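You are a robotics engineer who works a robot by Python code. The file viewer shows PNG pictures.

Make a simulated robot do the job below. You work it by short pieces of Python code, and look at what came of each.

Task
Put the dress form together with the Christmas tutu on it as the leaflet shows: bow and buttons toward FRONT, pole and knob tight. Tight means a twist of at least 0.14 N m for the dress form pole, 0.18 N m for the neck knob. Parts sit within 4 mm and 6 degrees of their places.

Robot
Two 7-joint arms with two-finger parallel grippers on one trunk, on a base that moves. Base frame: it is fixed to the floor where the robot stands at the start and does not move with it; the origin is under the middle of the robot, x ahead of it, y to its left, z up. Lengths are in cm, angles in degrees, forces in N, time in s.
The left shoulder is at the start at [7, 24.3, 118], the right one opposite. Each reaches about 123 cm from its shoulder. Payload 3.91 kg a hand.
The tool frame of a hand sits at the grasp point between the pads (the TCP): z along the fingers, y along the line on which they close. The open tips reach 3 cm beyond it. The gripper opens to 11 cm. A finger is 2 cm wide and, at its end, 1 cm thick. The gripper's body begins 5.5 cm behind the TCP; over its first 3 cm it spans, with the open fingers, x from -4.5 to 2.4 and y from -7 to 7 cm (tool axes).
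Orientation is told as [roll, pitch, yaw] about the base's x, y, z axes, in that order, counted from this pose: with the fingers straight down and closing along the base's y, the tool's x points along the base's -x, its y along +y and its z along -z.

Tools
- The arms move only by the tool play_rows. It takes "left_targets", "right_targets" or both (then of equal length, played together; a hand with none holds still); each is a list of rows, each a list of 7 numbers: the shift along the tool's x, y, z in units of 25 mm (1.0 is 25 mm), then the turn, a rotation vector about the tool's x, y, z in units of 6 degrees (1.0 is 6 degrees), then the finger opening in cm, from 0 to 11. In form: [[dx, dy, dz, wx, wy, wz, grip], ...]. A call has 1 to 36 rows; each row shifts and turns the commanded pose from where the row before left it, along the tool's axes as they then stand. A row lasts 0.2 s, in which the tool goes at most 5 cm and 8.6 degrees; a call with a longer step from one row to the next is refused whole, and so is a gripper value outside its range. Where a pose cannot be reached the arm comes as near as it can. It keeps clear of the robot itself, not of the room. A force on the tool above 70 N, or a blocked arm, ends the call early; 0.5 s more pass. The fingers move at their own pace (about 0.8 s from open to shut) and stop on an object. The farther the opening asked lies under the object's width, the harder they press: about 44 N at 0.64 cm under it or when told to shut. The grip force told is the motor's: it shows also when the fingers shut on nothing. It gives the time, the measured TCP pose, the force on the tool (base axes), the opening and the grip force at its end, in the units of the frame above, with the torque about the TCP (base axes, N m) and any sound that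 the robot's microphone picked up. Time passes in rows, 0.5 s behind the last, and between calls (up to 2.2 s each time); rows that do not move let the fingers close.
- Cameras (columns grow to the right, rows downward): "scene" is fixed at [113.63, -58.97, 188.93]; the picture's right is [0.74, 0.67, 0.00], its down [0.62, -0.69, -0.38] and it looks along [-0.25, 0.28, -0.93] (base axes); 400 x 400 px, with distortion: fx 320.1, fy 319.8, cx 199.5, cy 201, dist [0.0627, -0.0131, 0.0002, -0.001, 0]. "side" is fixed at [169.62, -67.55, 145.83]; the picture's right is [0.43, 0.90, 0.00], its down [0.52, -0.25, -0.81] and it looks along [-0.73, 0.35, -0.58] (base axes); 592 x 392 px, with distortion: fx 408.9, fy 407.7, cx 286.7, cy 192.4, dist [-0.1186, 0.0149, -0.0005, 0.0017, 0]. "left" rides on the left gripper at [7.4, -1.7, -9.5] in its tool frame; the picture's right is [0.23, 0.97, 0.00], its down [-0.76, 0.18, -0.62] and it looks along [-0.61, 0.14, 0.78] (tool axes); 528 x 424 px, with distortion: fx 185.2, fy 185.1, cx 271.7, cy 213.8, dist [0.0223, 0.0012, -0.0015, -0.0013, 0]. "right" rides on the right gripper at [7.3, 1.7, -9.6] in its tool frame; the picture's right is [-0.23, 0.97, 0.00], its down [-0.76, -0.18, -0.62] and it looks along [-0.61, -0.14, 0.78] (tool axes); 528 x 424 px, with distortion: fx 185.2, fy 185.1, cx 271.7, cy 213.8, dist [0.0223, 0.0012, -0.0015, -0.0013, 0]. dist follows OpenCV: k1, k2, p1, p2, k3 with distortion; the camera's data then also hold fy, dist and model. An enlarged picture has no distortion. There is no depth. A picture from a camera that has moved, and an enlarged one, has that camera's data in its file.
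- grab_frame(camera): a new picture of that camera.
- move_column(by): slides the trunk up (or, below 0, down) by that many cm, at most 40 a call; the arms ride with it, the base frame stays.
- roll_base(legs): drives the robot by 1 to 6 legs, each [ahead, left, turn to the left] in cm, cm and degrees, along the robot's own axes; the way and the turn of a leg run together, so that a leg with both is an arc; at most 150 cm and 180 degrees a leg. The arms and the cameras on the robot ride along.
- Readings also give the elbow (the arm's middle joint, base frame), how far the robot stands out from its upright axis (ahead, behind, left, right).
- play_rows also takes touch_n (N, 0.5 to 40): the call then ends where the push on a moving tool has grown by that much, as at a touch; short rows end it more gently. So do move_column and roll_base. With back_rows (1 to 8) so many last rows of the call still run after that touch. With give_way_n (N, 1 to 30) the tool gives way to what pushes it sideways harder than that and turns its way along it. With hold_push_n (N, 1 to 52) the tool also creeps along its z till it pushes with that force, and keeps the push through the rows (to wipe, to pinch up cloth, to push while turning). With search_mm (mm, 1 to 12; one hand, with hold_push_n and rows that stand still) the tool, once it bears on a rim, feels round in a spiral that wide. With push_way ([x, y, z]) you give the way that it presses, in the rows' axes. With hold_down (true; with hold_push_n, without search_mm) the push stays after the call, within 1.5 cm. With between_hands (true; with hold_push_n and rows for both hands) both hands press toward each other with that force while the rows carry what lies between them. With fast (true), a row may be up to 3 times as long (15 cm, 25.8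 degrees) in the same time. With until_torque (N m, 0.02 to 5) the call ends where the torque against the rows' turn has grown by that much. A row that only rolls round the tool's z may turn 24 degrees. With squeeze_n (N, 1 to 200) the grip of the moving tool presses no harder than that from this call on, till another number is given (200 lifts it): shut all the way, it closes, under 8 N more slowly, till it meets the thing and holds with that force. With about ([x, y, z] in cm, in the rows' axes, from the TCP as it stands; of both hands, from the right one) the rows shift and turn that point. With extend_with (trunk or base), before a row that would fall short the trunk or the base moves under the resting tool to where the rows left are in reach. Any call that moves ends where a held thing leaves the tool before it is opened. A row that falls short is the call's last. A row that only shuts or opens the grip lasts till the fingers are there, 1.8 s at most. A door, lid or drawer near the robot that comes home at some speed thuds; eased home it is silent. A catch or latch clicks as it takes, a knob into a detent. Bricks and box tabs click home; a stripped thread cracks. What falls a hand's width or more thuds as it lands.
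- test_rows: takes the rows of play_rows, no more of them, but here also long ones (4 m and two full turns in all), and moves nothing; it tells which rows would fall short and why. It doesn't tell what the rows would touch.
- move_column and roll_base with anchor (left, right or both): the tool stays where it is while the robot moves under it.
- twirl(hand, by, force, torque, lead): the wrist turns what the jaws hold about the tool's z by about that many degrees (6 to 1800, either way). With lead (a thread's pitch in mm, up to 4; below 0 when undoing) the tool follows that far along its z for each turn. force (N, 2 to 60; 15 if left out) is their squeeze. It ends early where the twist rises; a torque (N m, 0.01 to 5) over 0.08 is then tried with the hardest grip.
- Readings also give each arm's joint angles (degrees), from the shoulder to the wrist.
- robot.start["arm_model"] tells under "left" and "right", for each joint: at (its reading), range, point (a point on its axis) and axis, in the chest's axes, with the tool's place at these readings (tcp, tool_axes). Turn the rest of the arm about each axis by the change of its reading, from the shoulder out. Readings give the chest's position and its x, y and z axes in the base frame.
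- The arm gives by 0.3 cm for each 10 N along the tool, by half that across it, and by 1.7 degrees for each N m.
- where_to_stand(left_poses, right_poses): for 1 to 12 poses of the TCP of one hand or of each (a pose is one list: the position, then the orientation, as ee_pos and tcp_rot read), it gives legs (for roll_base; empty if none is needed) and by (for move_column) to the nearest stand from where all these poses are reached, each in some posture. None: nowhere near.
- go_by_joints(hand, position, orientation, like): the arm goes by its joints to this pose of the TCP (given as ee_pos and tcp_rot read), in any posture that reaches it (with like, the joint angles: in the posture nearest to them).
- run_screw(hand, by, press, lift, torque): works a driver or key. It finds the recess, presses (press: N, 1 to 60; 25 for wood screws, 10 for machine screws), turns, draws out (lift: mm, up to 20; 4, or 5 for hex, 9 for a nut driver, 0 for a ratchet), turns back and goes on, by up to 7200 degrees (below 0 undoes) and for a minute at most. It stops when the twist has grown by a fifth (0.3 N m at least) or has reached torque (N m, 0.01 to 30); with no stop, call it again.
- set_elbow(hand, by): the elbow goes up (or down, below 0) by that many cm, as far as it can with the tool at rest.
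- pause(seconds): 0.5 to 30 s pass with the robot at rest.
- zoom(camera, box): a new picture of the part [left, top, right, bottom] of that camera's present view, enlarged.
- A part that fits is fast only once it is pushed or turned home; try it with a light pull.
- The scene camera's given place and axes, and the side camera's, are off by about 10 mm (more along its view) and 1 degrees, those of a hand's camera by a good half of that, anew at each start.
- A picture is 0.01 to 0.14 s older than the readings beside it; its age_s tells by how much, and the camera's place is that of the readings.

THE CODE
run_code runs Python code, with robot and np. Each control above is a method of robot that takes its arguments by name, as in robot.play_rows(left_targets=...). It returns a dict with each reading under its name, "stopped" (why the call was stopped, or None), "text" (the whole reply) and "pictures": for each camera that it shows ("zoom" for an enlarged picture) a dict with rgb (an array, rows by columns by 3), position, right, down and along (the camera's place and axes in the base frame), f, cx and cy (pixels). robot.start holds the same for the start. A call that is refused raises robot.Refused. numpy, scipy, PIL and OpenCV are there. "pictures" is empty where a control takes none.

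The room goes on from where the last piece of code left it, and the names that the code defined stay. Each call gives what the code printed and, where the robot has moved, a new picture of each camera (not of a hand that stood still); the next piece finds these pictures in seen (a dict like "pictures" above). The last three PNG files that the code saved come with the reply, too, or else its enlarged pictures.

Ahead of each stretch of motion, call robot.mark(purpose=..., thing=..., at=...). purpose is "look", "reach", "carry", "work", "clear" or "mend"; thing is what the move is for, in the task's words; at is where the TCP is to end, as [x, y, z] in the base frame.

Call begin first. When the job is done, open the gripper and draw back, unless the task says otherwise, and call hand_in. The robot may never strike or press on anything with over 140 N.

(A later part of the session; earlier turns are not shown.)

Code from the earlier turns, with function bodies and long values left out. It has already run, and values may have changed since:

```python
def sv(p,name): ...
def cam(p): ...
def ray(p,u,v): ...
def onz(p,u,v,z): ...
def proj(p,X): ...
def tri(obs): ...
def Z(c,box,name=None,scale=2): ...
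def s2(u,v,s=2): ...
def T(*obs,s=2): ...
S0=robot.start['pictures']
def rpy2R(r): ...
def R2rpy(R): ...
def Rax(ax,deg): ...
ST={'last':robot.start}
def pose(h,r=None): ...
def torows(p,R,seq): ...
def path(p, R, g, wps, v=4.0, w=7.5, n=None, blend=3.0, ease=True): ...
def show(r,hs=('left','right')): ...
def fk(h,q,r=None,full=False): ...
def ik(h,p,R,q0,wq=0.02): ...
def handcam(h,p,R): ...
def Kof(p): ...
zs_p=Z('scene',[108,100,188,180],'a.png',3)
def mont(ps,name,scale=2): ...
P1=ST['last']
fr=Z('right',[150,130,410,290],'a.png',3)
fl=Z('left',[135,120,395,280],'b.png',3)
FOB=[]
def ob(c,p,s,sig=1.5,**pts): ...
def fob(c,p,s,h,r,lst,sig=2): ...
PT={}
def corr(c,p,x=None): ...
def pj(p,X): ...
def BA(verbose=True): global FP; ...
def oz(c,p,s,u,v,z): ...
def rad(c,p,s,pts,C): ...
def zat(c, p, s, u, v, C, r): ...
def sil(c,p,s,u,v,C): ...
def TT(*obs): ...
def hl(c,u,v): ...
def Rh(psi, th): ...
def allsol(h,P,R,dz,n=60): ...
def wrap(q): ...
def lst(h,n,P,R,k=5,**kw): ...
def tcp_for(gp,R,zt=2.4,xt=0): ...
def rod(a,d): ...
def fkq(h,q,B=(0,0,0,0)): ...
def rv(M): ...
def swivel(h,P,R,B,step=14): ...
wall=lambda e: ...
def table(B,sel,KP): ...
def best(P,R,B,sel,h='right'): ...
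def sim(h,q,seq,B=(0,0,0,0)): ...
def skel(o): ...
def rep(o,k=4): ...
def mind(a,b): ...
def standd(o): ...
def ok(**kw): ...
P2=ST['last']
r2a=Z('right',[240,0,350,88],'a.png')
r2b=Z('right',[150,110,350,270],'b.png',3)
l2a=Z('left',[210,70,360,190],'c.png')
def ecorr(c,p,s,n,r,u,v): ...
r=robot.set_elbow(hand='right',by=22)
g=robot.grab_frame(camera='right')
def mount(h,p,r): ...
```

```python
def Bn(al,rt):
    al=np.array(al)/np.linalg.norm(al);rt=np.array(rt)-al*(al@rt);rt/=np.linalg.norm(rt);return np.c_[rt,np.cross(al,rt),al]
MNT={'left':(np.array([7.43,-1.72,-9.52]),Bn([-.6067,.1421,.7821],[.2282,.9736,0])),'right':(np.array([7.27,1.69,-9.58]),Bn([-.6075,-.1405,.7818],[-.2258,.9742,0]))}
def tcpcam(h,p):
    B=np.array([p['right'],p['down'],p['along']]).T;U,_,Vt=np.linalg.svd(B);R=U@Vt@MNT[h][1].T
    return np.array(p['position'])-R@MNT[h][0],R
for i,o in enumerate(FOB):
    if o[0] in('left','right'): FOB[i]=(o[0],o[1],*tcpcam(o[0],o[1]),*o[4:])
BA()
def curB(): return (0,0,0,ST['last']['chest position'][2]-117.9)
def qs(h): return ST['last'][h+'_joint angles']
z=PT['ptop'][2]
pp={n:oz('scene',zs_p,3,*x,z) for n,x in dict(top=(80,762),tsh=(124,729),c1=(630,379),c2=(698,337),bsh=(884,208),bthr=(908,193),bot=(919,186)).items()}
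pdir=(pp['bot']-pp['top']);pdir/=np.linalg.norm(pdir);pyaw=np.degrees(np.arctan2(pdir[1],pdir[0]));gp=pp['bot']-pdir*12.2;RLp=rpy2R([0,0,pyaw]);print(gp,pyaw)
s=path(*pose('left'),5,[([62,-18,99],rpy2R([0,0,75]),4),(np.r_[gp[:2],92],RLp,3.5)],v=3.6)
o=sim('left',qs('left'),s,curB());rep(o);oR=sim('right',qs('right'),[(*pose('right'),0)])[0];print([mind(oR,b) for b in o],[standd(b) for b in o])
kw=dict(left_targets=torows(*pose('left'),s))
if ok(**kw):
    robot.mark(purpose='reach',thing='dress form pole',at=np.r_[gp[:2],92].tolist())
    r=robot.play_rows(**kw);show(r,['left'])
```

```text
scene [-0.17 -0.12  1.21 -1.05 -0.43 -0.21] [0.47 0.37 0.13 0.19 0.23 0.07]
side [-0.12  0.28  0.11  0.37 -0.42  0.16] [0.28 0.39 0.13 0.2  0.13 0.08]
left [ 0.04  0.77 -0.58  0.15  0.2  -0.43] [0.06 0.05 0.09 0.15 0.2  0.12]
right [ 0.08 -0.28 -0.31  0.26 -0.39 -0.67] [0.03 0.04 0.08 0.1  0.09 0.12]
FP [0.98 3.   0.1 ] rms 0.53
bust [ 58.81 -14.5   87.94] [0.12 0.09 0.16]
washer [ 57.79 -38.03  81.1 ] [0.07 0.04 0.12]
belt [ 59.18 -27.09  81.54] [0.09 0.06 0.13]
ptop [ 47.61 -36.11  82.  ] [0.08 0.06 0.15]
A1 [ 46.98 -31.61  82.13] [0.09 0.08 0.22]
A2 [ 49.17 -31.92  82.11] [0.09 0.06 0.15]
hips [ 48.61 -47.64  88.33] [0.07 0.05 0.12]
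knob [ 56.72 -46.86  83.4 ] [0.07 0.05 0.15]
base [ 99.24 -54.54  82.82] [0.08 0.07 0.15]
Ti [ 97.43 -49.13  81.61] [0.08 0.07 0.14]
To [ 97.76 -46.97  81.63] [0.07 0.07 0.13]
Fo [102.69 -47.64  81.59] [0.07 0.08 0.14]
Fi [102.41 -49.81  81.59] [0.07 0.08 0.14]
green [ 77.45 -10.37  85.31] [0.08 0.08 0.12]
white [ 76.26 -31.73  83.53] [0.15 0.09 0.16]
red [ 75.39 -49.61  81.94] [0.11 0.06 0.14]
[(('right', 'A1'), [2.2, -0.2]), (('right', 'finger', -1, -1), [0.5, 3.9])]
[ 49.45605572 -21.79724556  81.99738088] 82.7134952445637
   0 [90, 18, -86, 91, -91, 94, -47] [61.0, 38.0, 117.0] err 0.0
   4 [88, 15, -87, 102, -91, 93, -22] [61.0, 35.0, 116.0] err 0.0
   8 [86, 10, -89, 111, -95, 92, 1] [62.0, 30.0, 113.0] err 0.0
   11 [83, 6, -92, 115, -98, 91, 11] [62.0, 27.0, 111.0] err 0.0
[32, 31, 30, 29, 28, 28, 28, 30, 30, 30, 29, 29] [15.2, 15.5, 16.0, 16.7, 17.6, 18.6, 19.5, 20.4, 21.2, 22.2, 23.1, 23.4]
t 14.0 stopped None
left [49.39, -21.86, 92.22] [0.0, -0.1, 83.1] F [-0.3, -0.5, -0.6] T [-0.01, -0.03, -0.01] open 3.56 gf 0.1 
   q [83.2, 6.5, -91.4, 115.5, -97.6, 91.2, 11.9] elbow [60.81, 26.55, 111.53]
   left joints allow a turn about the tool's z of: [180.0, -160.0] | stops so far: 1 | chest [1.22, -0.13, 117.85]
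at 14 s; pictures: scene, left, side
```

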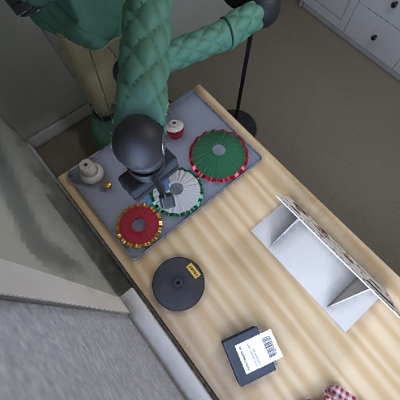

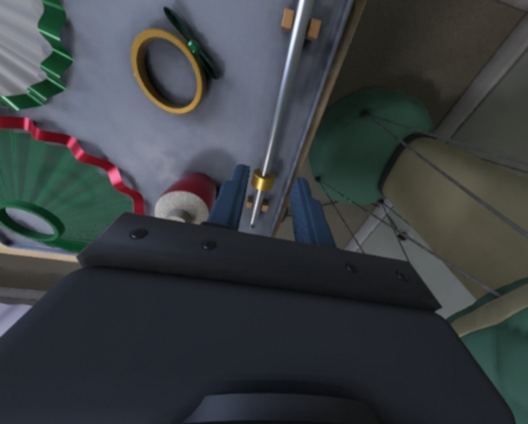

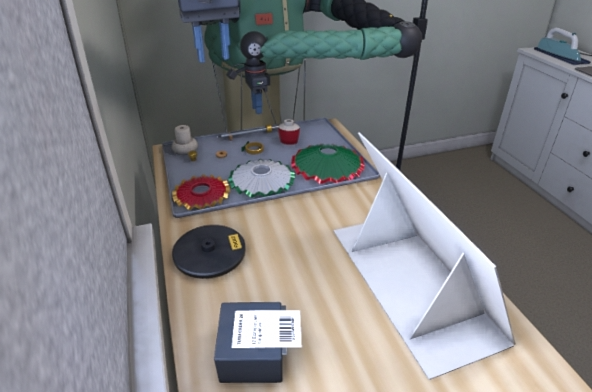

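```python
P3=ST['last']
l3a=Z('left',[120,0,340,176],'a.png',3)
l3b=Z('left',[145,150,245,230],'b.png',2)
l3c=Z('left',[225,155,325,235],'c.png',2)
q=corr('left',cam(l3c));print([((pj(q,x)+.5)*2-.5).round() for x in (pp['bot'],pp['c1'],gp,PT['A1'])])
q=corr('left',cam(l3a));print([((pj(q,x)+.5)*3-.5).round() for x in (PT['A1'],PT['A2'],PT['belt'],gp)])
```

```text
[array([270., 786.]), array([420., 207.]), array([465., -30.]), array([  926., -1264.])]
[array([1386.,  221.]), array([1193.,  150.]), array([353., 565.]), array([1068., 1073.])]
at 14 s; pictures: a.png, b.png, c.png
```

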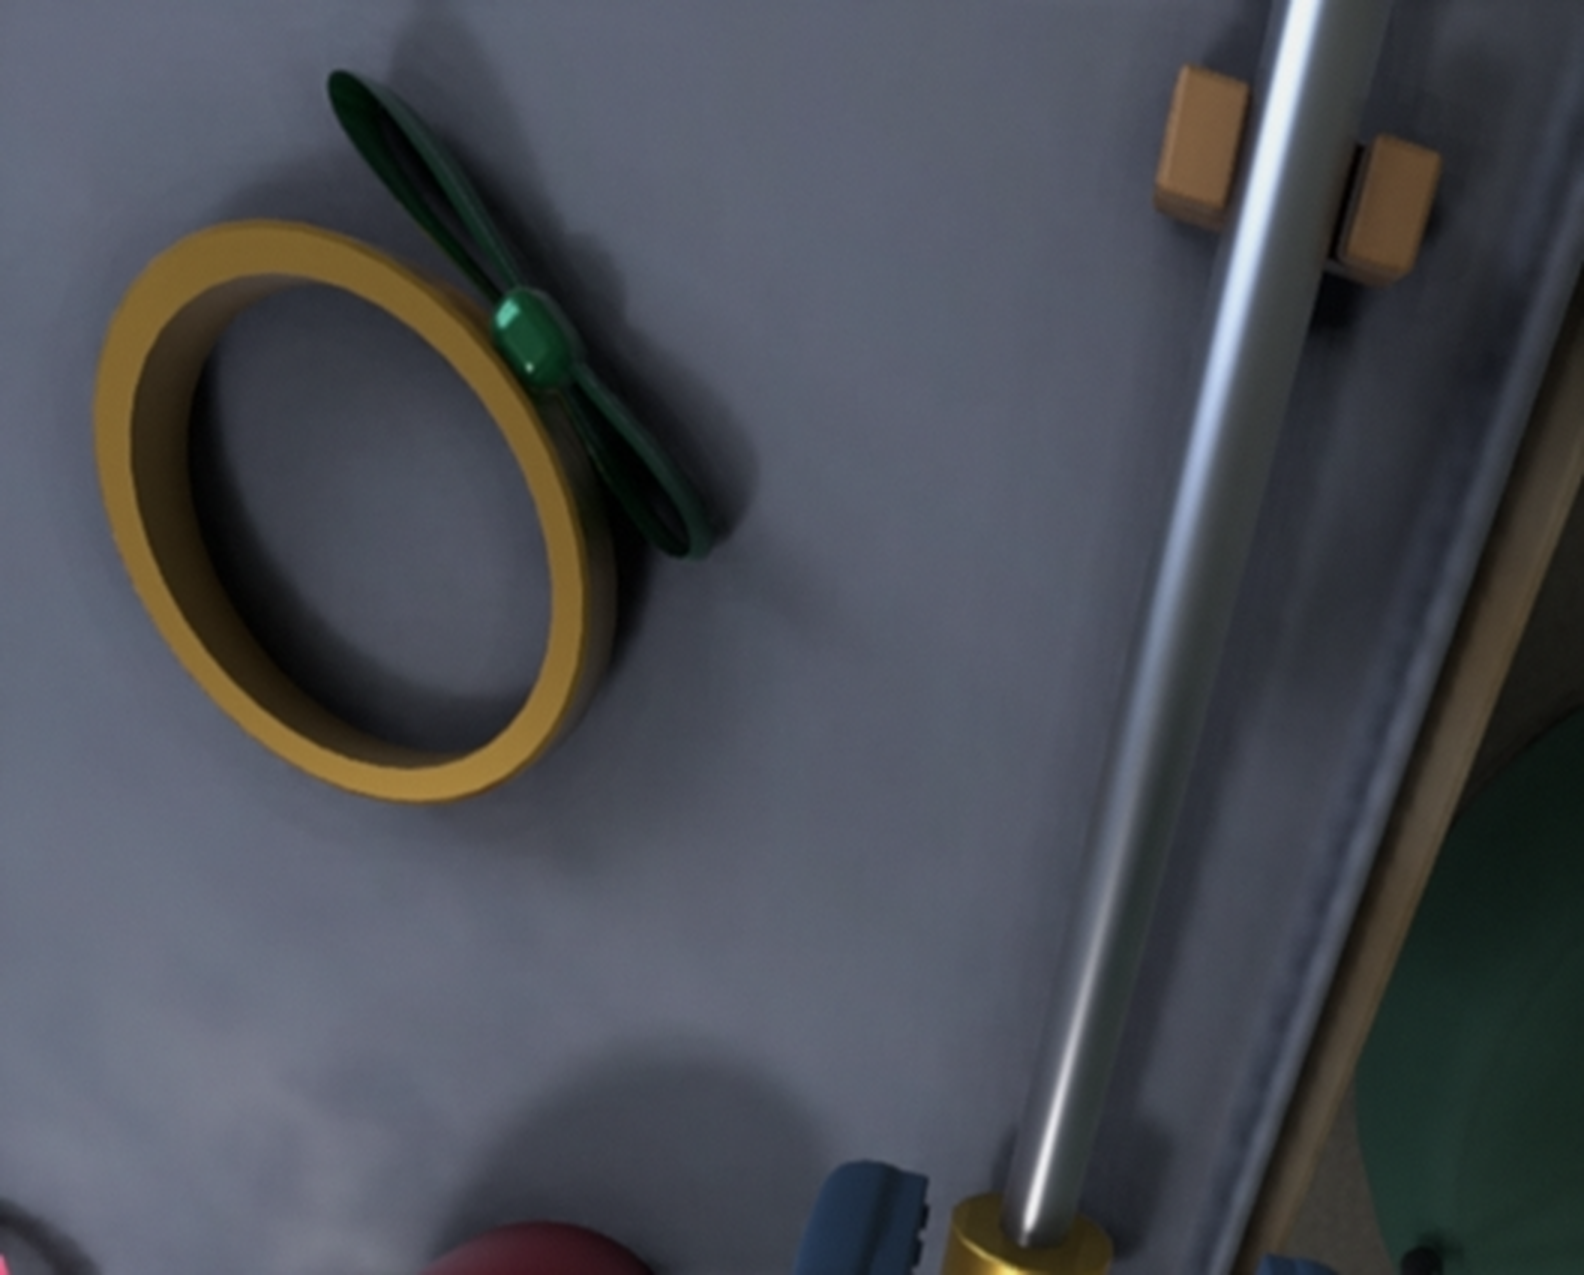

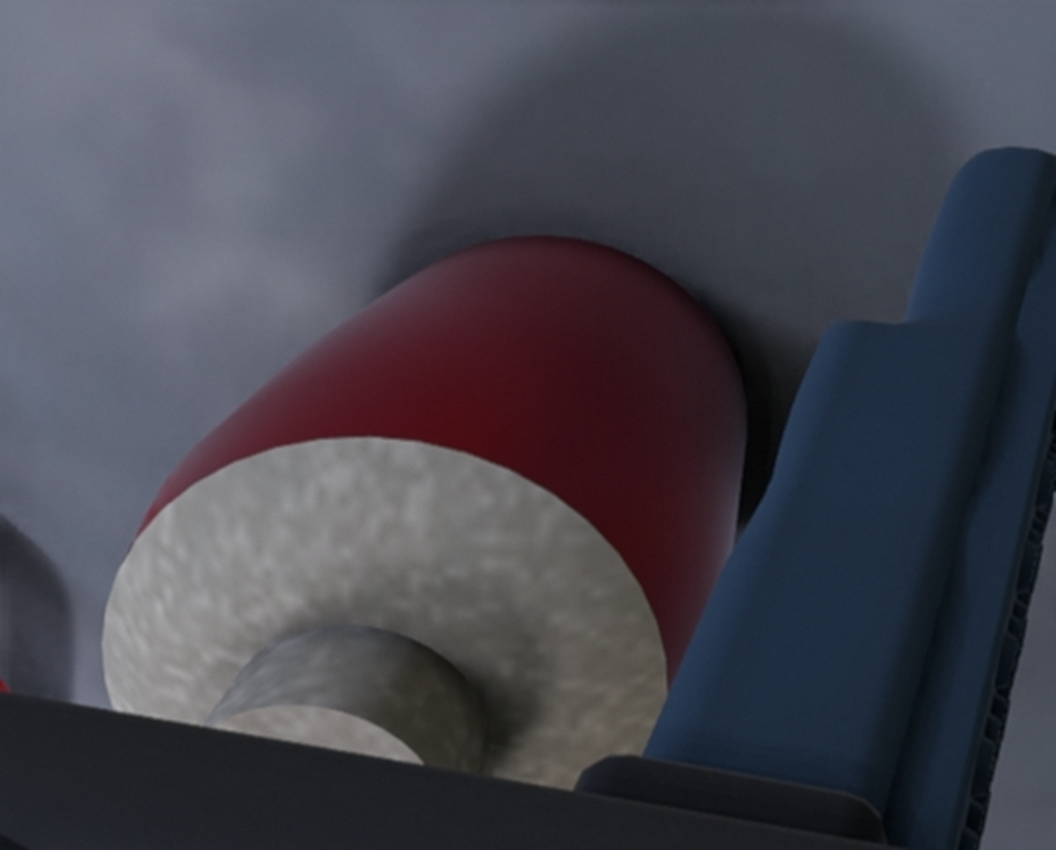

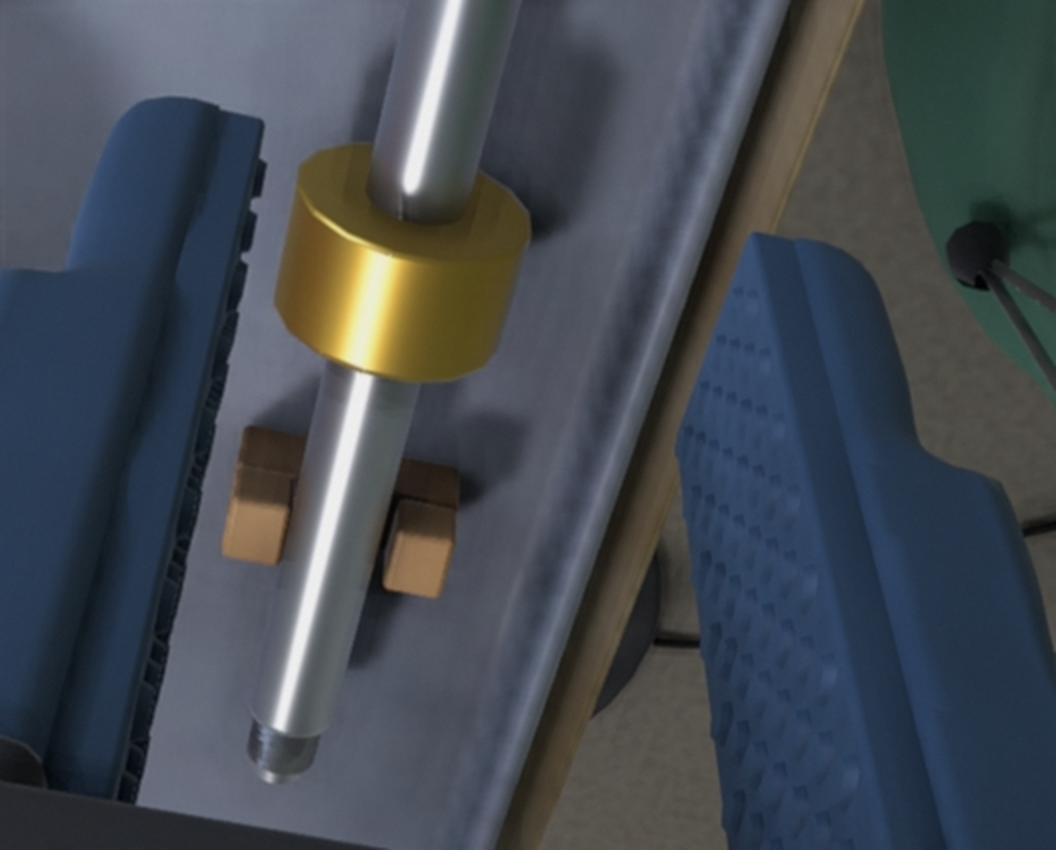

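```python
ob('left',l3a,3,4,A1=(1393,201),A2=(1202,134),belt=ecorr('left',l3a,3,'belt',2.5,342,518))
ob('left',l3c,2,4,B2=(254,532),B1=(419,565),pbot=(272,781))
fob('left',l3c,2,'left',P3,[(1,-1,263,120),(1,1,752,233),(-1,1,677,440)],3)
def fixfob():
    for i,o in enumerate(FOB):
        if o[0] in('left','right'): FOB[i]=(o[0],o[1],*tcpcam(o[0],o[1]),*o[4:])
fixfob();BA(False)
print({k:v.round(2) for k,v in PT.items() if k in('ptop','pbot','A1','A2','belt','bust')})
a=oz('left',l3a,3,1330,0,82.0);b=oz('left',l3c,2,290,725,82.0);d=(b-a)/np.linalg.norm(b-a);print(a,b,np.degrees(np.arctan2(d[1],d[0])))
gp=a+d*((gp-a)@d);print(gp,tcpcam('left',l3a)[0])
def here(h):
    # mean of the two noisy readings of the TCP
    p,R=pose(h);p2,R2=tcpcam(h,robot.grab_frame(camera=h)['pictures'][h]);return (p+p2)/2,R
RLp=rpy2R([0,0,np.degrees(np.arctan2(d[1],d[0]))])
s=path(*here('left'),3.5,[(np.r_[gp[:2],83.7],RLp,3.0)],v=2.2)
robot.mark(purpose='reach',thing='dress form pole',at=np.r_[gp[:2],83.7].round(1).tolist())
r=robot.play_rows(left_targets=torows(*here('left'),s)+[[0,0,0,0,0,0,0]]);show(r,['left'])
```

```text
{'bust': array([ 58.81, -14.56,  87.94]), 'belt': array([ 59.19, -27.17,  81.55]), 'ptop': array([ 47.6 , -36.18,  81.99]), 'A1': array([ 46.97, -31.71,  82.16]), 'A2': array([ 49.14, -31.99,  82.1 ]), 'pbot': array([50.96, -9.84, 81.99])}
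[ 47.95870519 -33.12095937  82.        ] [ 50.75983661 -10.93904952  82.        ] 82.80278515766382
[ 49.3897215  -21.78886887  82.        ] [ 49.23103434 -21.9102063   92.14376678]
t 16.1 stopped None
left [49.29, -21.52, 83.59] [-0.1, 0.1, 82.5] F [1.2, 0.3, 0.2] T [-0.03, 0.0, 0.0] open 1.12 gf 43.9 
   q [78.5, 6.9, -97.0, 113.6, -104.6, 87.1, 10.3] elbow [59.68, 26.92, 106.7]
   left joints allow a turn about the tool's z of: [180.0, -170.0] | stops so far: 1 | chest [1.21, -0.14, 117.84]
at 16 s; pictures: scene, left, side
```

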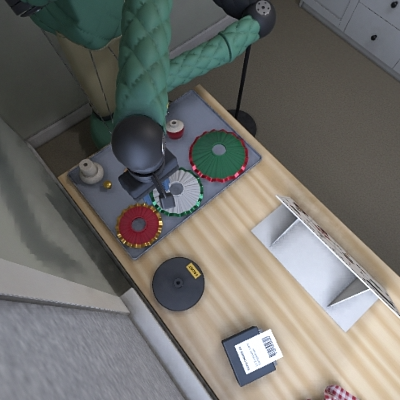

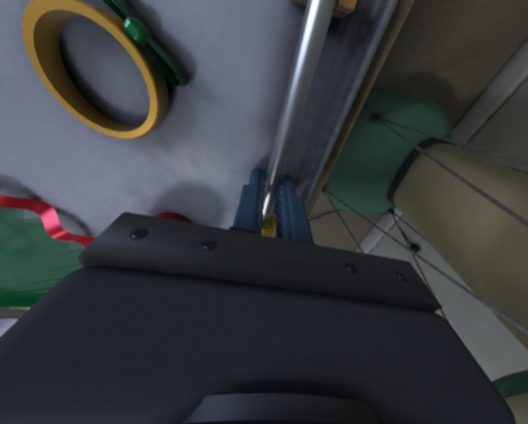

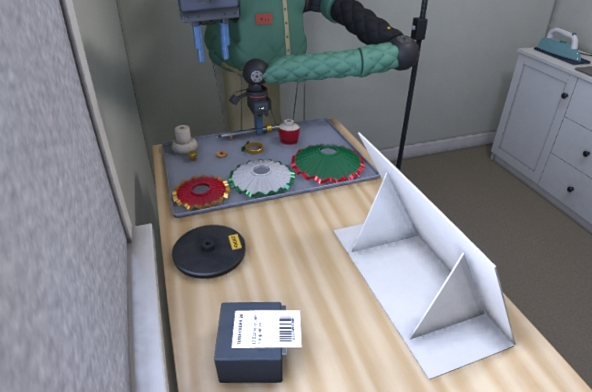

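```python
p,R=here('left');pr,Rr=here('right');print(p,pr)
LT=R.T@(PT['ptop']-p);LB=R.T@(PT['pbot']-p);print(LT,LB)
RLh=Rh(-95.2,90);HO=np.r_[pr[:2],117.3]-RLh@[LT[0],0,LT[2]];print(HO)
s=path(p,R,0,[(p+[0,0,9],R,0),((p+HO)/2+[0,0,6],Rh(-96,42),0),(HO,RLh,0)],v=3.5,w=7)
o=sim('left',qs('left'),s,curB());rep(o);oR=sim('right',qs('right'),[(pr,Rr,0)])[0];print([mind(oR,b) for b in o])
print([(a+b@LB).round().tolist() for a,b,_ in s])
kw=dict(left_targets=torows(p,R,s))
if ok(**kw):
    robot.mark(purpose='carry',thing='dress form pole',at=HO.round(1).tolist())
    r=robot.play_rows(**kw);show(r)
```

```text
[ 49.23511027 -21.61968705  83.6245483 ] [ 86.79168087 -45.3235088  123.44163345]
[14.64236555 -0.27895096  1.66063582] [-11.91181733  -0.17035641   1.612127  ]
[ 86.94218858 -43.6697075  102.65763445]
   0 [79, 7, -96, 114, -104, 88, 10] [61.0, 27.0, 106.0] err 0.0
   4 [82, 8, -88, 112, -99, 85, 6] [62.0, 28.0, 110.0] err 0.0
   8 [75, 9, -78, 100, -99, 68, -9] [60.0, 29.0, 104.0] err 0.0
   12 [66, 3, -66, 83, -89, 51, -32] [58.0, 24.0, 97.0] err 0.0
   16 [59, -11, -49, 58, -70, 49, -67] [54.0, 11.0, 92.0] err 0.0
   17 [59, -12, -47, 56, -69, 49, -70] [54.0, 10.0, 93.0] err 0.0
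[35, 33, 30, 29, 30, 31, 32, 32, 32, 32, 30, 28, 26, 24, 23, 22, 21, 21]
[[51.0, -10.0, 83.0], [51.0, -10.0, 85.0], [51.0, -10.0, 89.0], [52.0, -11.0, 91.0], [55.0, -13.0, 91.0], [58.0, -15.0, 90.0], [61.0, -17.0, 90.0], [63.0, -19.0, 90.0], [66.0, -22.0, 90.0], [69.0, -25.0, 90.0], [71.0, -27.0, 90.0], [74.0, -30.0, 89.0], [77.0, -33.0, 89.0], [79.0, -36.0, 89.0], [82.0, -39.0, 90.0], [84.0, -42.0, 90.0], [86.0, -45.0, 91.0], [87.0, -45.0, 91.0]]
t 20.7 stopped None
left [86.96, -43.72, 102.46] [10.5, 89.9, 95.2] F [-0.2, -0.5, -1.8] T [0.04, 0.0, -0.02] open 1.12 gf 43.5 
   q [58.9, -12.1, -47.3, 56.3, -68.7, 49.3, -69.8] elbow [53.23, 10.23, 93.38]
right [86.72, -45.37, 123.38] [-0.2, 0.2, 174.8] F [-1.1, 0.6, 0.2] T [0.0, 0.03, -0.01] open 3.97 gf 0.1 
   q [126.6, -19.2, 119.9, 79.7, 53.7, 82.1, -43.7] elbow [49.91, -9.12, 147.56]
   left joints allow a turn about the tool's z of: [100.0, -290.0] | stops so far: 1 | chest [1.41, -0.28, 118.1]
at 21 s; pictures: scene, left, side
```

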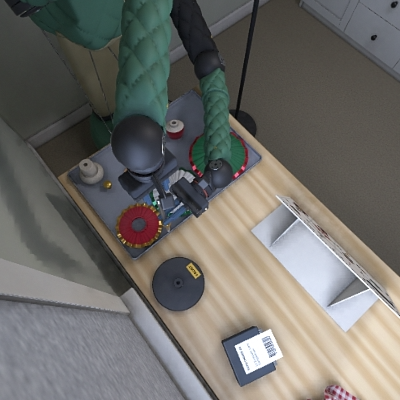

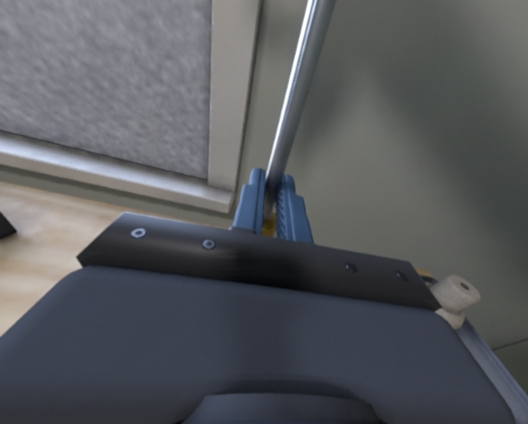

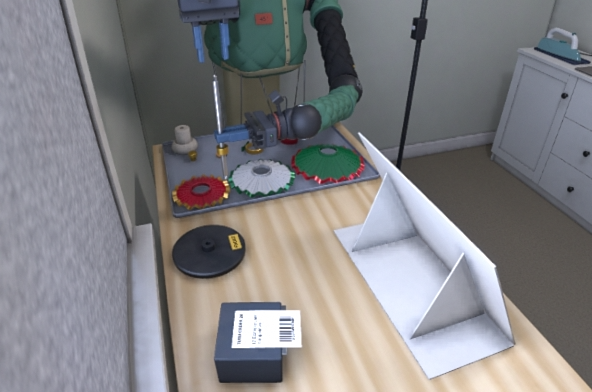

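```python
P4=ST['last']
r4=Z('right',[220,90,345,190],'a.png')
d4=Z('side',[140,50,320,190],'b.png',3)
pl,Rl=here('left')
for c,p,s in(('right',r4,2),('side',d4,3)):
    q=corr(c,cam(p));print([((pj(q,pl+Rl@[x,0,1.63])+.5)*s-.5).round() for x in (14.6,0,-11.9)])
```

```text
[array([461., 714.]), array([461., 358.]), array([461., 227.])]
[array([767., 219.]), array([825., 729.]), array([ 866., 1082.])]
at 21 s; pictures: a.png, b.png
```

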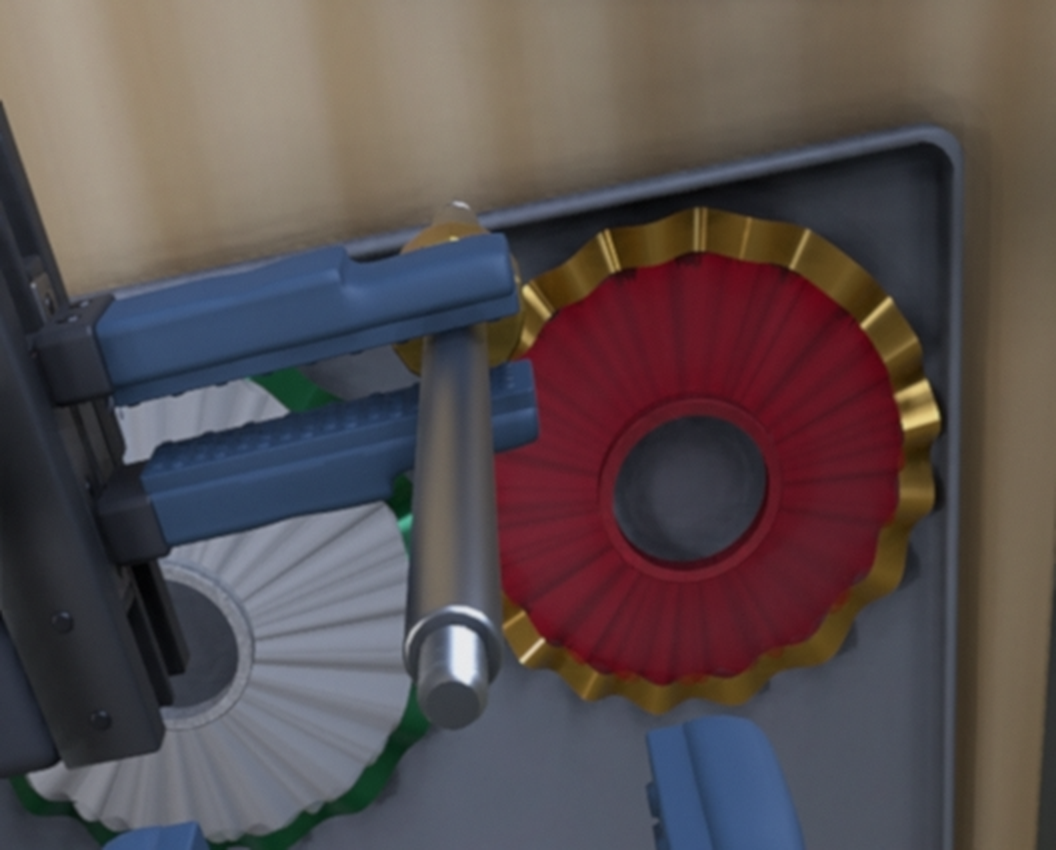

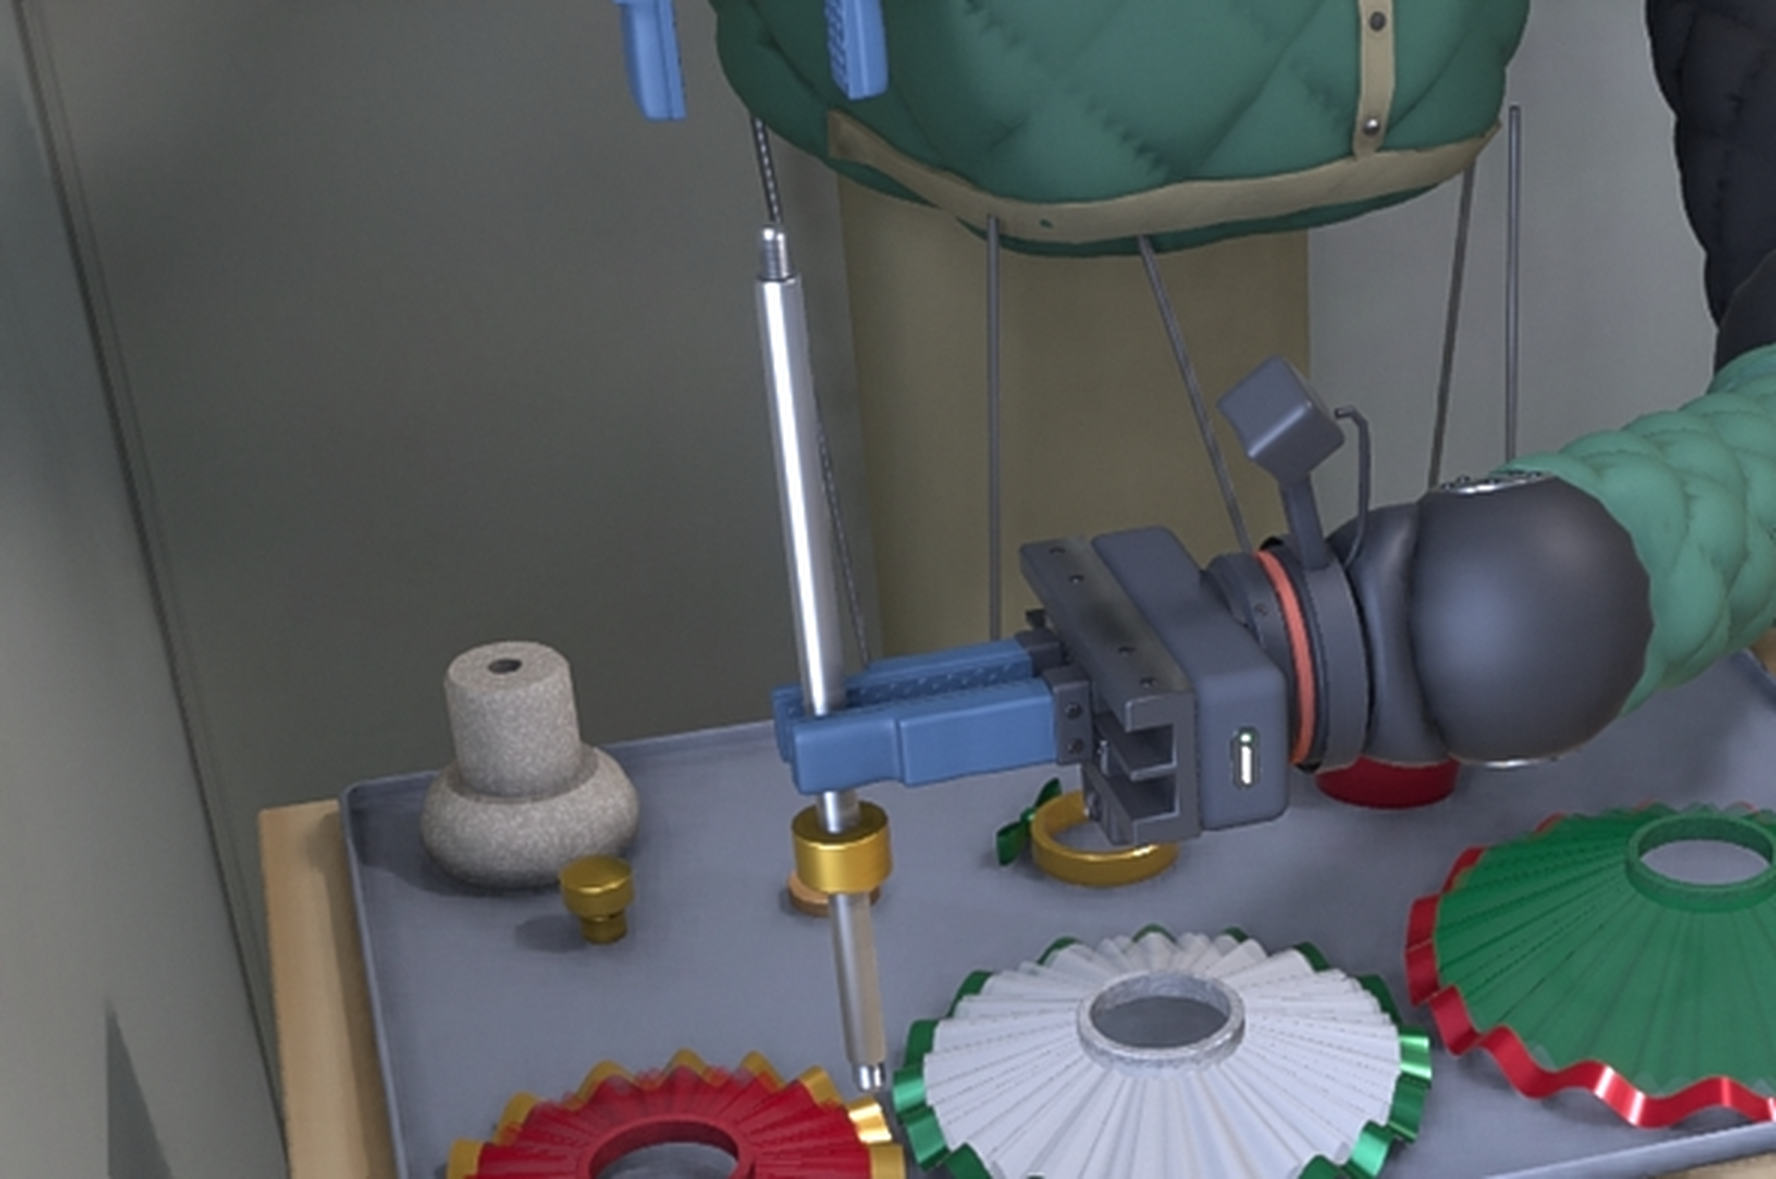

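```python
top,e1=TT(('right',r4,2,452,703),('side',d4,3,772,231));bot,e2=TT(('right',r4,2,456,215),('side',d4,3,872,1086));print(top,e1,bot,e2,np.linalg.norm(top-bot))
pr,Rr=here('right');pc,Rc=tcpcam('right',r4);print(pr,pc,pl+Rl@[14.6,0,1.63])
ax=(top-bot)/np.linalg.norm(top-bot);tgt=top-ax*2.6+(pr-pc)*.5
print(ax,tgt)
s=path(pr,Rr,4,[(tgt,Rh(-5.2,0),3)],v=2.2)
robot.mark(purpose='reach',thing='dress form pole',at=tgt.round(1).tolist())
r=robot.play_rows(right_targets=torows(pr,Rr,s));show(r)
r5=Z('right',[200,90,380,260],'a.png')
d5=Z('side',[170,40,270,130],'b.png',2)
```

```text
[ 86.78 -45.38 116.82] [0.0, 0.0] [ 87.05 -45.36  90.63] [0.03, 0.03] 26.191399351695587
[ 86.79168431 -45.34722236 123.42694454] [ 86.86336862 -45.32444473 123.47388908] [ 86.76964604 -45.48049636 117.14565966]
[-1.03087275e-02 -7.63609448e-04  9.99946572e-01] [ 86.77096054 -45.38940343 114.19666664]
t 23.1 stopped None
left [86.88, -43.69, 102.6] [4.7, 89.9, 89.3] F [-0.3, 0.1, -1.9] T [0.05, 0.01, -0.04] open 1.12 gf 44.3 
   q [59.0, -12.1, -47.3, 56.4, -68.7, 49.3, -69.7] elbow [53.0, 10.37, 93.2]
right [86.8, -45.14, 114.3] [-0.2, -0.1, 175.3] F [-0.3, 0.0, 0.9] T [-0.03, -0.01, 0.03] open 3.01 gf 0.1 
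   q [122.7, -19.6, 122.5, 83.4, 56.9, 75.9, -46.0] elbow [51.84, -8.99, 144.32]
   right joints allow a turn about the tool's z of: [220.0, -140.0] | stops so far: 1 | chest [1.34, -0.23, 117.92]
at 23 s; pictures: scene, right, left, side, a.png, b.png
```

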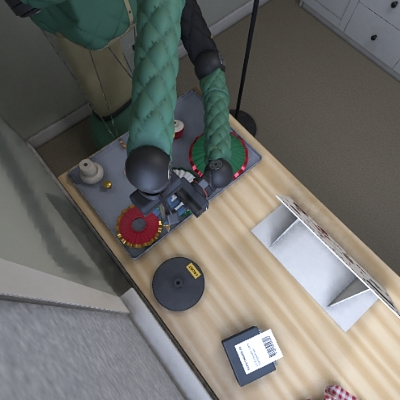

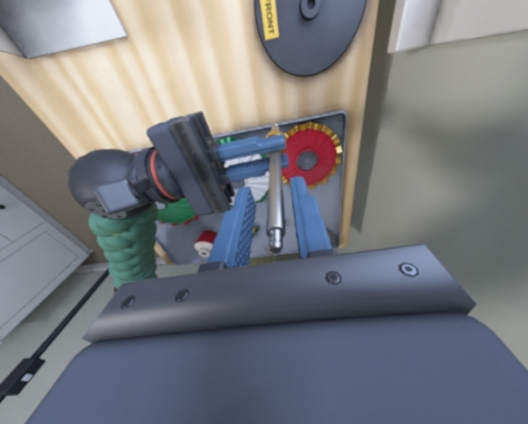

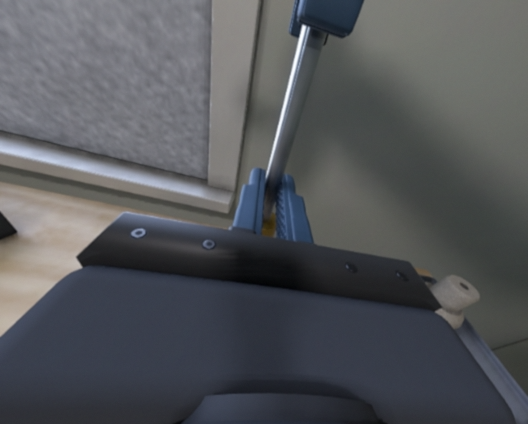

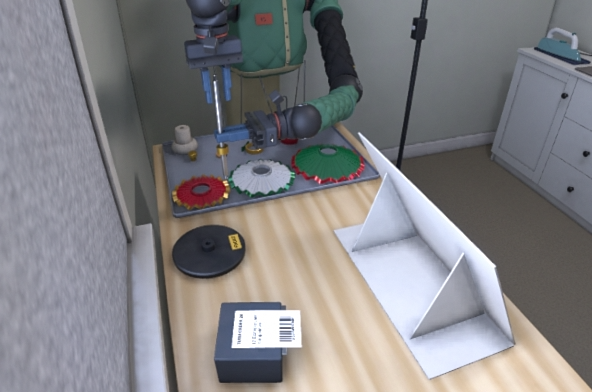

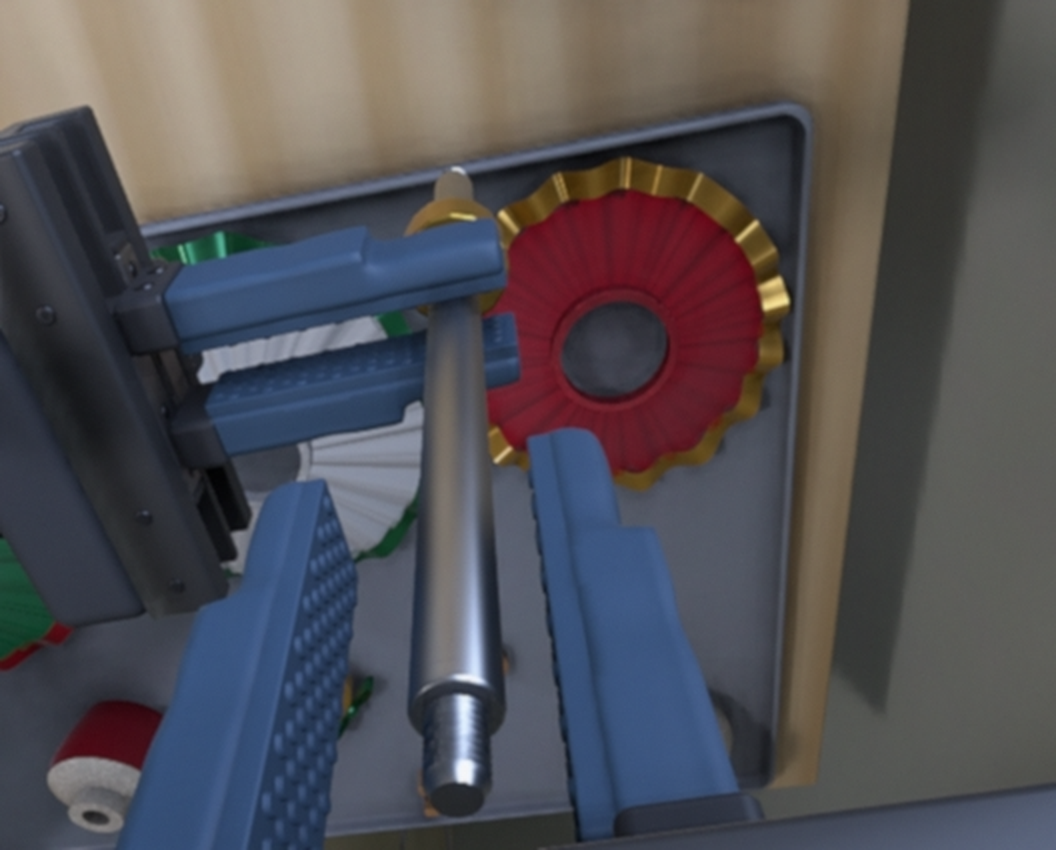

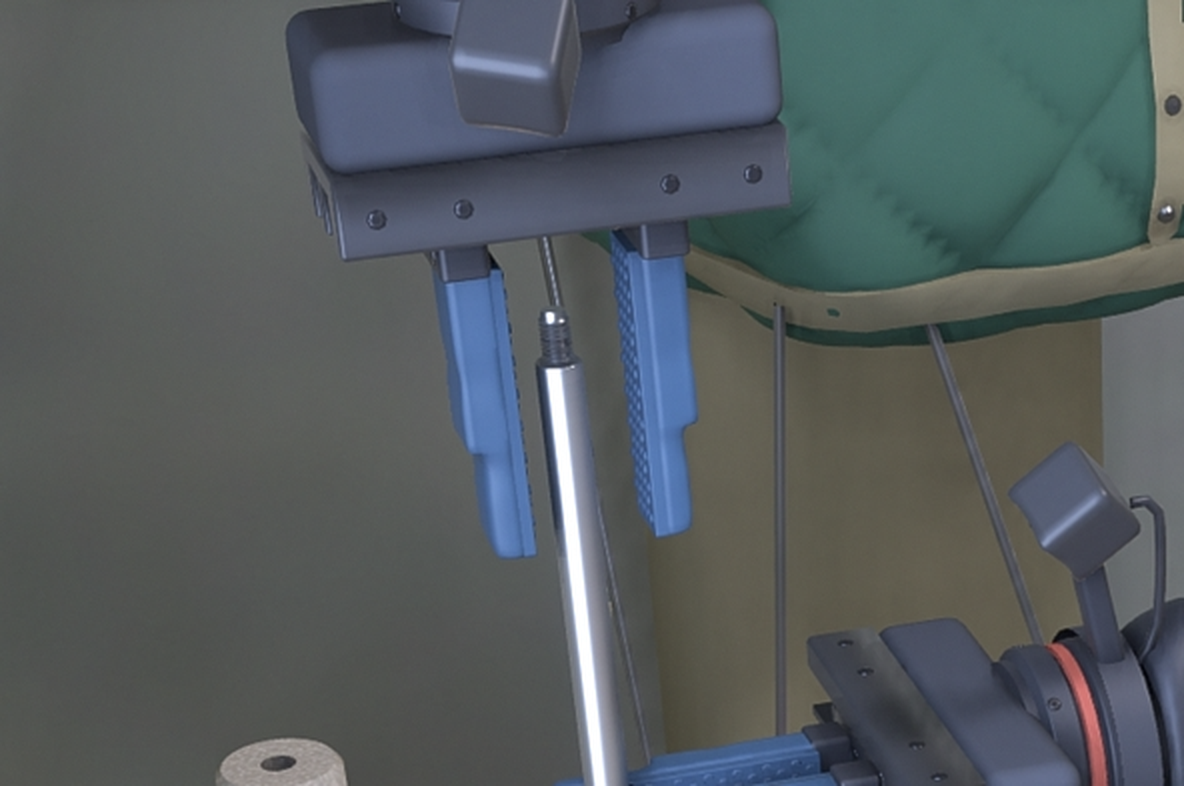

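```python
top,e1=TT(('right',r5,2,457,797),('side',d5,2,552,312));pc,Rc=tcpcam('right',r5);print(top,e1,Rc.T@(top-pc),Rc.T@(oz('right',r5,2,453,172,90.63)-pc))
top2,e=TT(('right',r5,2,457,797),('right',r4,2,452,703));print(top2,e)
off=Rc.T@(top-pc)
robot.mark(purpose='reach',thing='dress form pole',at=top.tolist())
r=robot.play_rows(right_targets=[[off[0]/2.5*(abs(off[0])>.1),off[1]/2.5*(abs(off[1])>.1),0,0,0,0,3],[0,0,0,0,0,0,0]]);show(r)
```

```text
[ 86.57 -45.32 116.88] [0.02, 0.02] [-0.27134052  0.18817247 -2.64668209] [ 0.24092494  0.30837048 23.6032498 ]
[ 86.97 -45.46 117.24] [0.01, 0.01]
t 23.8 stopped None
left [86.88, -43.67, 102.62] [17.0, 90.0, 101.6] F [0.4, 0.1, -2.0] T [0.01, 0.02, 0.01] open 1.12 gf 44.1 
   q [59.0, -12.1, -47.3, 56.4, -68.7, 49.3, -69.6] elbow [53.44, 10.21, 93.33]
right [86.59, -45.3, 114.1] [0.1, 0.2, 175.1] F [0.2, 0.6, -0.5] T [-0.03, 0.02, -0.02] open 1.15 gf 43.8 
   q [122.7, -19.8, 122.4, 84.0, 57.0, 75.3, -46.3] elbow [51.83, -8.67, 144.46]
   right joints allow a turn about the tool's z of: [220.0, -140.0] | stops so far: 1 | chest [1.32, -0.21, 117.93]
at 24 s; pictures: scene, right, left, side
```

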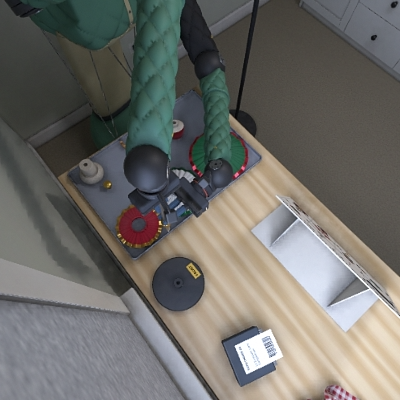

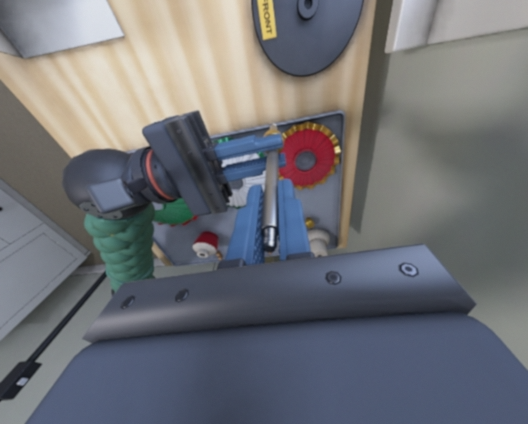

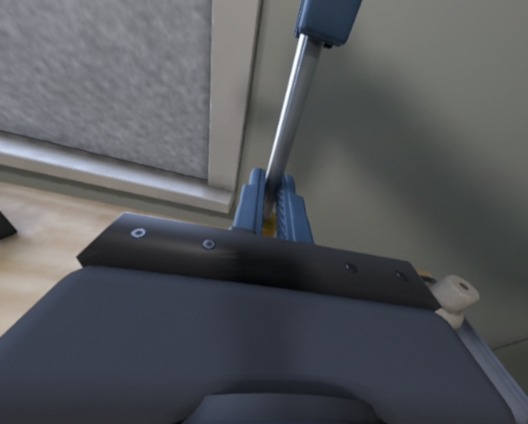

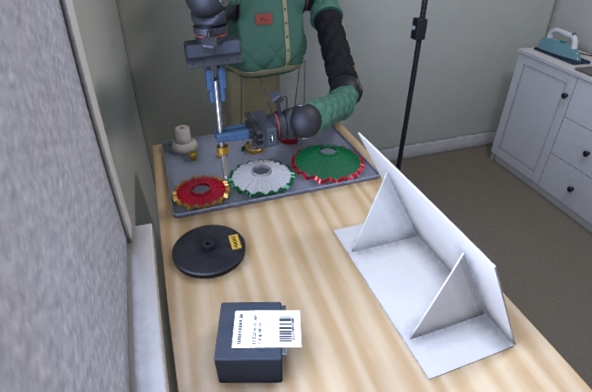

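```python
pl,Rl=here('left');pr,Rr=here('right')
tgt=np.r_[PT['base'][:2],PT['base'][2]+23.7+1.6]
sr=[(pr,Rr,0)]*3+path(pr,Rr,0,[(pr+[6,-6,-1.5],Rh(45,0),0),(tgt,Rh(108,0),0)],v=3,w=8.2)
sl=path(pl,Rl,4,[(pl+[.5,12,.5],Rl,5),([82,-18,104],Rh(-95,80),6)],n=len(sr))
o1=sim('right',qs('right'),sr);o2=sim('left',qs('left'),sl);rep(o1,5);rep(o2,5);print([mind(a,b) for a,b in zip(o1,o2)],standd(o2[-1]))
kw=dict(left_targets=[[0,0,0,0,0,0,4]]+torows(pl,Rl,sl),right_targets=[[0]*7]+torows(pr,Rr,sr))
print([np.round(x[0],1).tolist() for x in sl[:6]])
if ok(**kw):
    robot.mark(purpose='clear',thing='dress form pole',at=[82,-18,104])
    r=robot.play_rows(left_targets=[[0,0,0,0,0,0,4]]);show(r,['right'])
    robot.mark(purpose='carry',thing='dress form pole',at=tgt.round(1).tolist())
    r=robot.play_rows(left_targets=kw['left_targets'][1:],right_targets=kw['right_targets'][1:]);show(r)
```

```text
0 [122, -19, 122, 84, 57, 75, -46] [54.0, -9.0, 144.0] err 0.0
   5 [122, -16, 124, 79, 54, 75, -60] [54.0, -12.0, 144.0] err 0.0
   10 [121, -7, 130, 68, 47, 74, -95] [56.0, -20.0, 143.0] err 0.0
   15 [118, -1, 136, 58, 40, 73, -129] [58.0, -26.0, 140.0] err 0.0
   18 [116, 2, 139, 53, 37, 73, -143] [58.0, -29.0, 139.0] err 0.0
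   0 [59, -12, -47, 56, -69, 50, -70] [54.0, 10.0, 93.0] err 0.0
   5 [57, -5, -47, 64, -68, 51, -67] [54.0, 17.0, 90.0] err 0.0
   10 [56, 3, -47, 74, -69, 52, -61] [54.0, 24.0, 89.0] err 0.0
   15 [55, 12, -49, 85, -72, 53, -53] [53.0, 33.0, 89.0] err 0.0
   18 [55, 15, -49, 88, -72, 54, -50] [53.0, 36.0, 89.0] err 0.0
[12, 12, 12, 13, 14, 16, 18, 20, 22, 24, 26, 28, 30, 32, 34, 36, 37, 37, 37] 15.0
[[86.9, -43.4, 102.7], [87.0, -42.2, 102.7], [87.0, -40.6, 102.8], [87.1, -39.1, 102.8], [87.2, -37.5, 102.9], [87.2, -35.9, 103.0]]
t 24.6 stopped None
right [86.63, -45.21, 114.2] [0.0, 0.2, 175.1] F [0.3, 1.1, 0.0] T [-0.01, 0.03, -0.01] open 1.15 gf 44.7 
   q [122.7, -19.8, 122.4, 84.0, 57.0, 75.3, -46.4] elbow [51.83, -8.67, 144.46]
   left joints allow a turn about the tool's z of: [100.0, -290.0] | stops so far: 1 | chest [1.33, -0.22, 117.92]
t 29.9 stopped None
left [81.93, -18.0, 104.07] [0.5, 80.3, 85.6] F [0.5, -0.4, 1.3] T [0.0, -0.03, 0.02] open 6.02 gf 0.0 
   q [55.4, 15.5, -49.4, 88.9, -72.0, 53.2, -50.3] elbow [51.78, 35.76, 89.91]
right [99.18, -54.62, 108.25] [-0.4, 0.0, -72.0] F [-0.1, -0.2, -0.2] T [0.01, 0.02, -0.04] open 1.15 gf 43.8 
   q [112.3, -2.3, 126.2, 53.6, 50.6, 77.7, -147.8] elbow [57.97, -25.1, 136.22]
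   left joints allow a turn about the tool's z of: [120.0, -310.0] | right joints allow a turn about the tool's z of: [320.0, -30.0] | stops so far: 1 | chest [1.39, -0.22, 117.88]
at 30 s; pictures: scene, right, left, side
```

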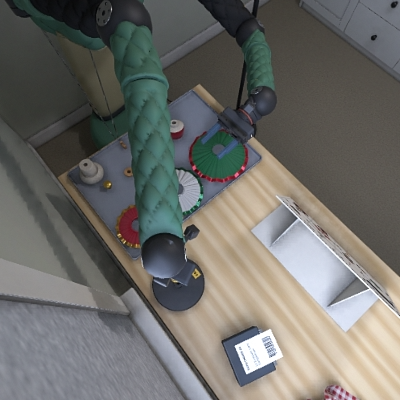

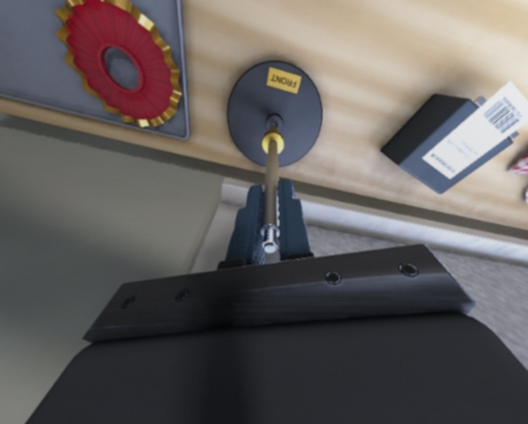

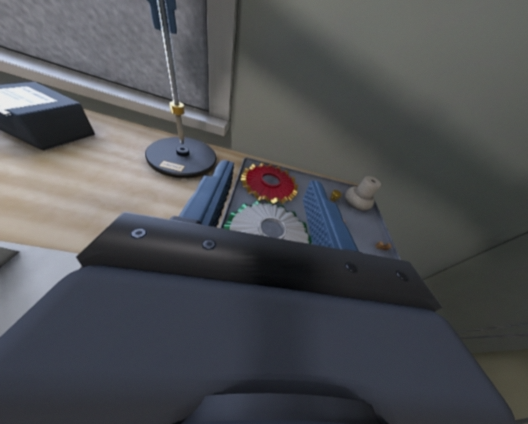

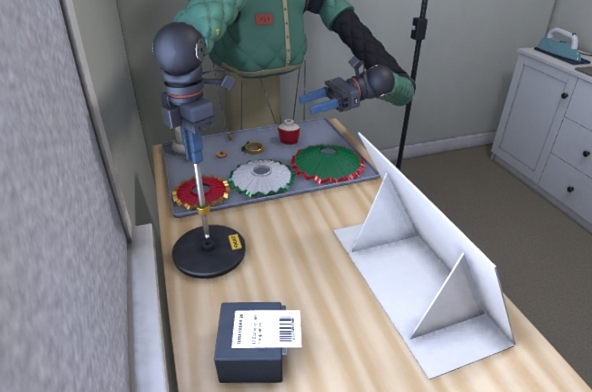

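```python
P6=ST['last']
d6=Z('side',[160,195,259,261],'a.png')
l6=Z('left',[140,105,228,176],'b.png')
r6=Z('right',[232,62,320,156],'c.png')
```

```text
at 30 s; pictures: a.png, b.png, c.png
```

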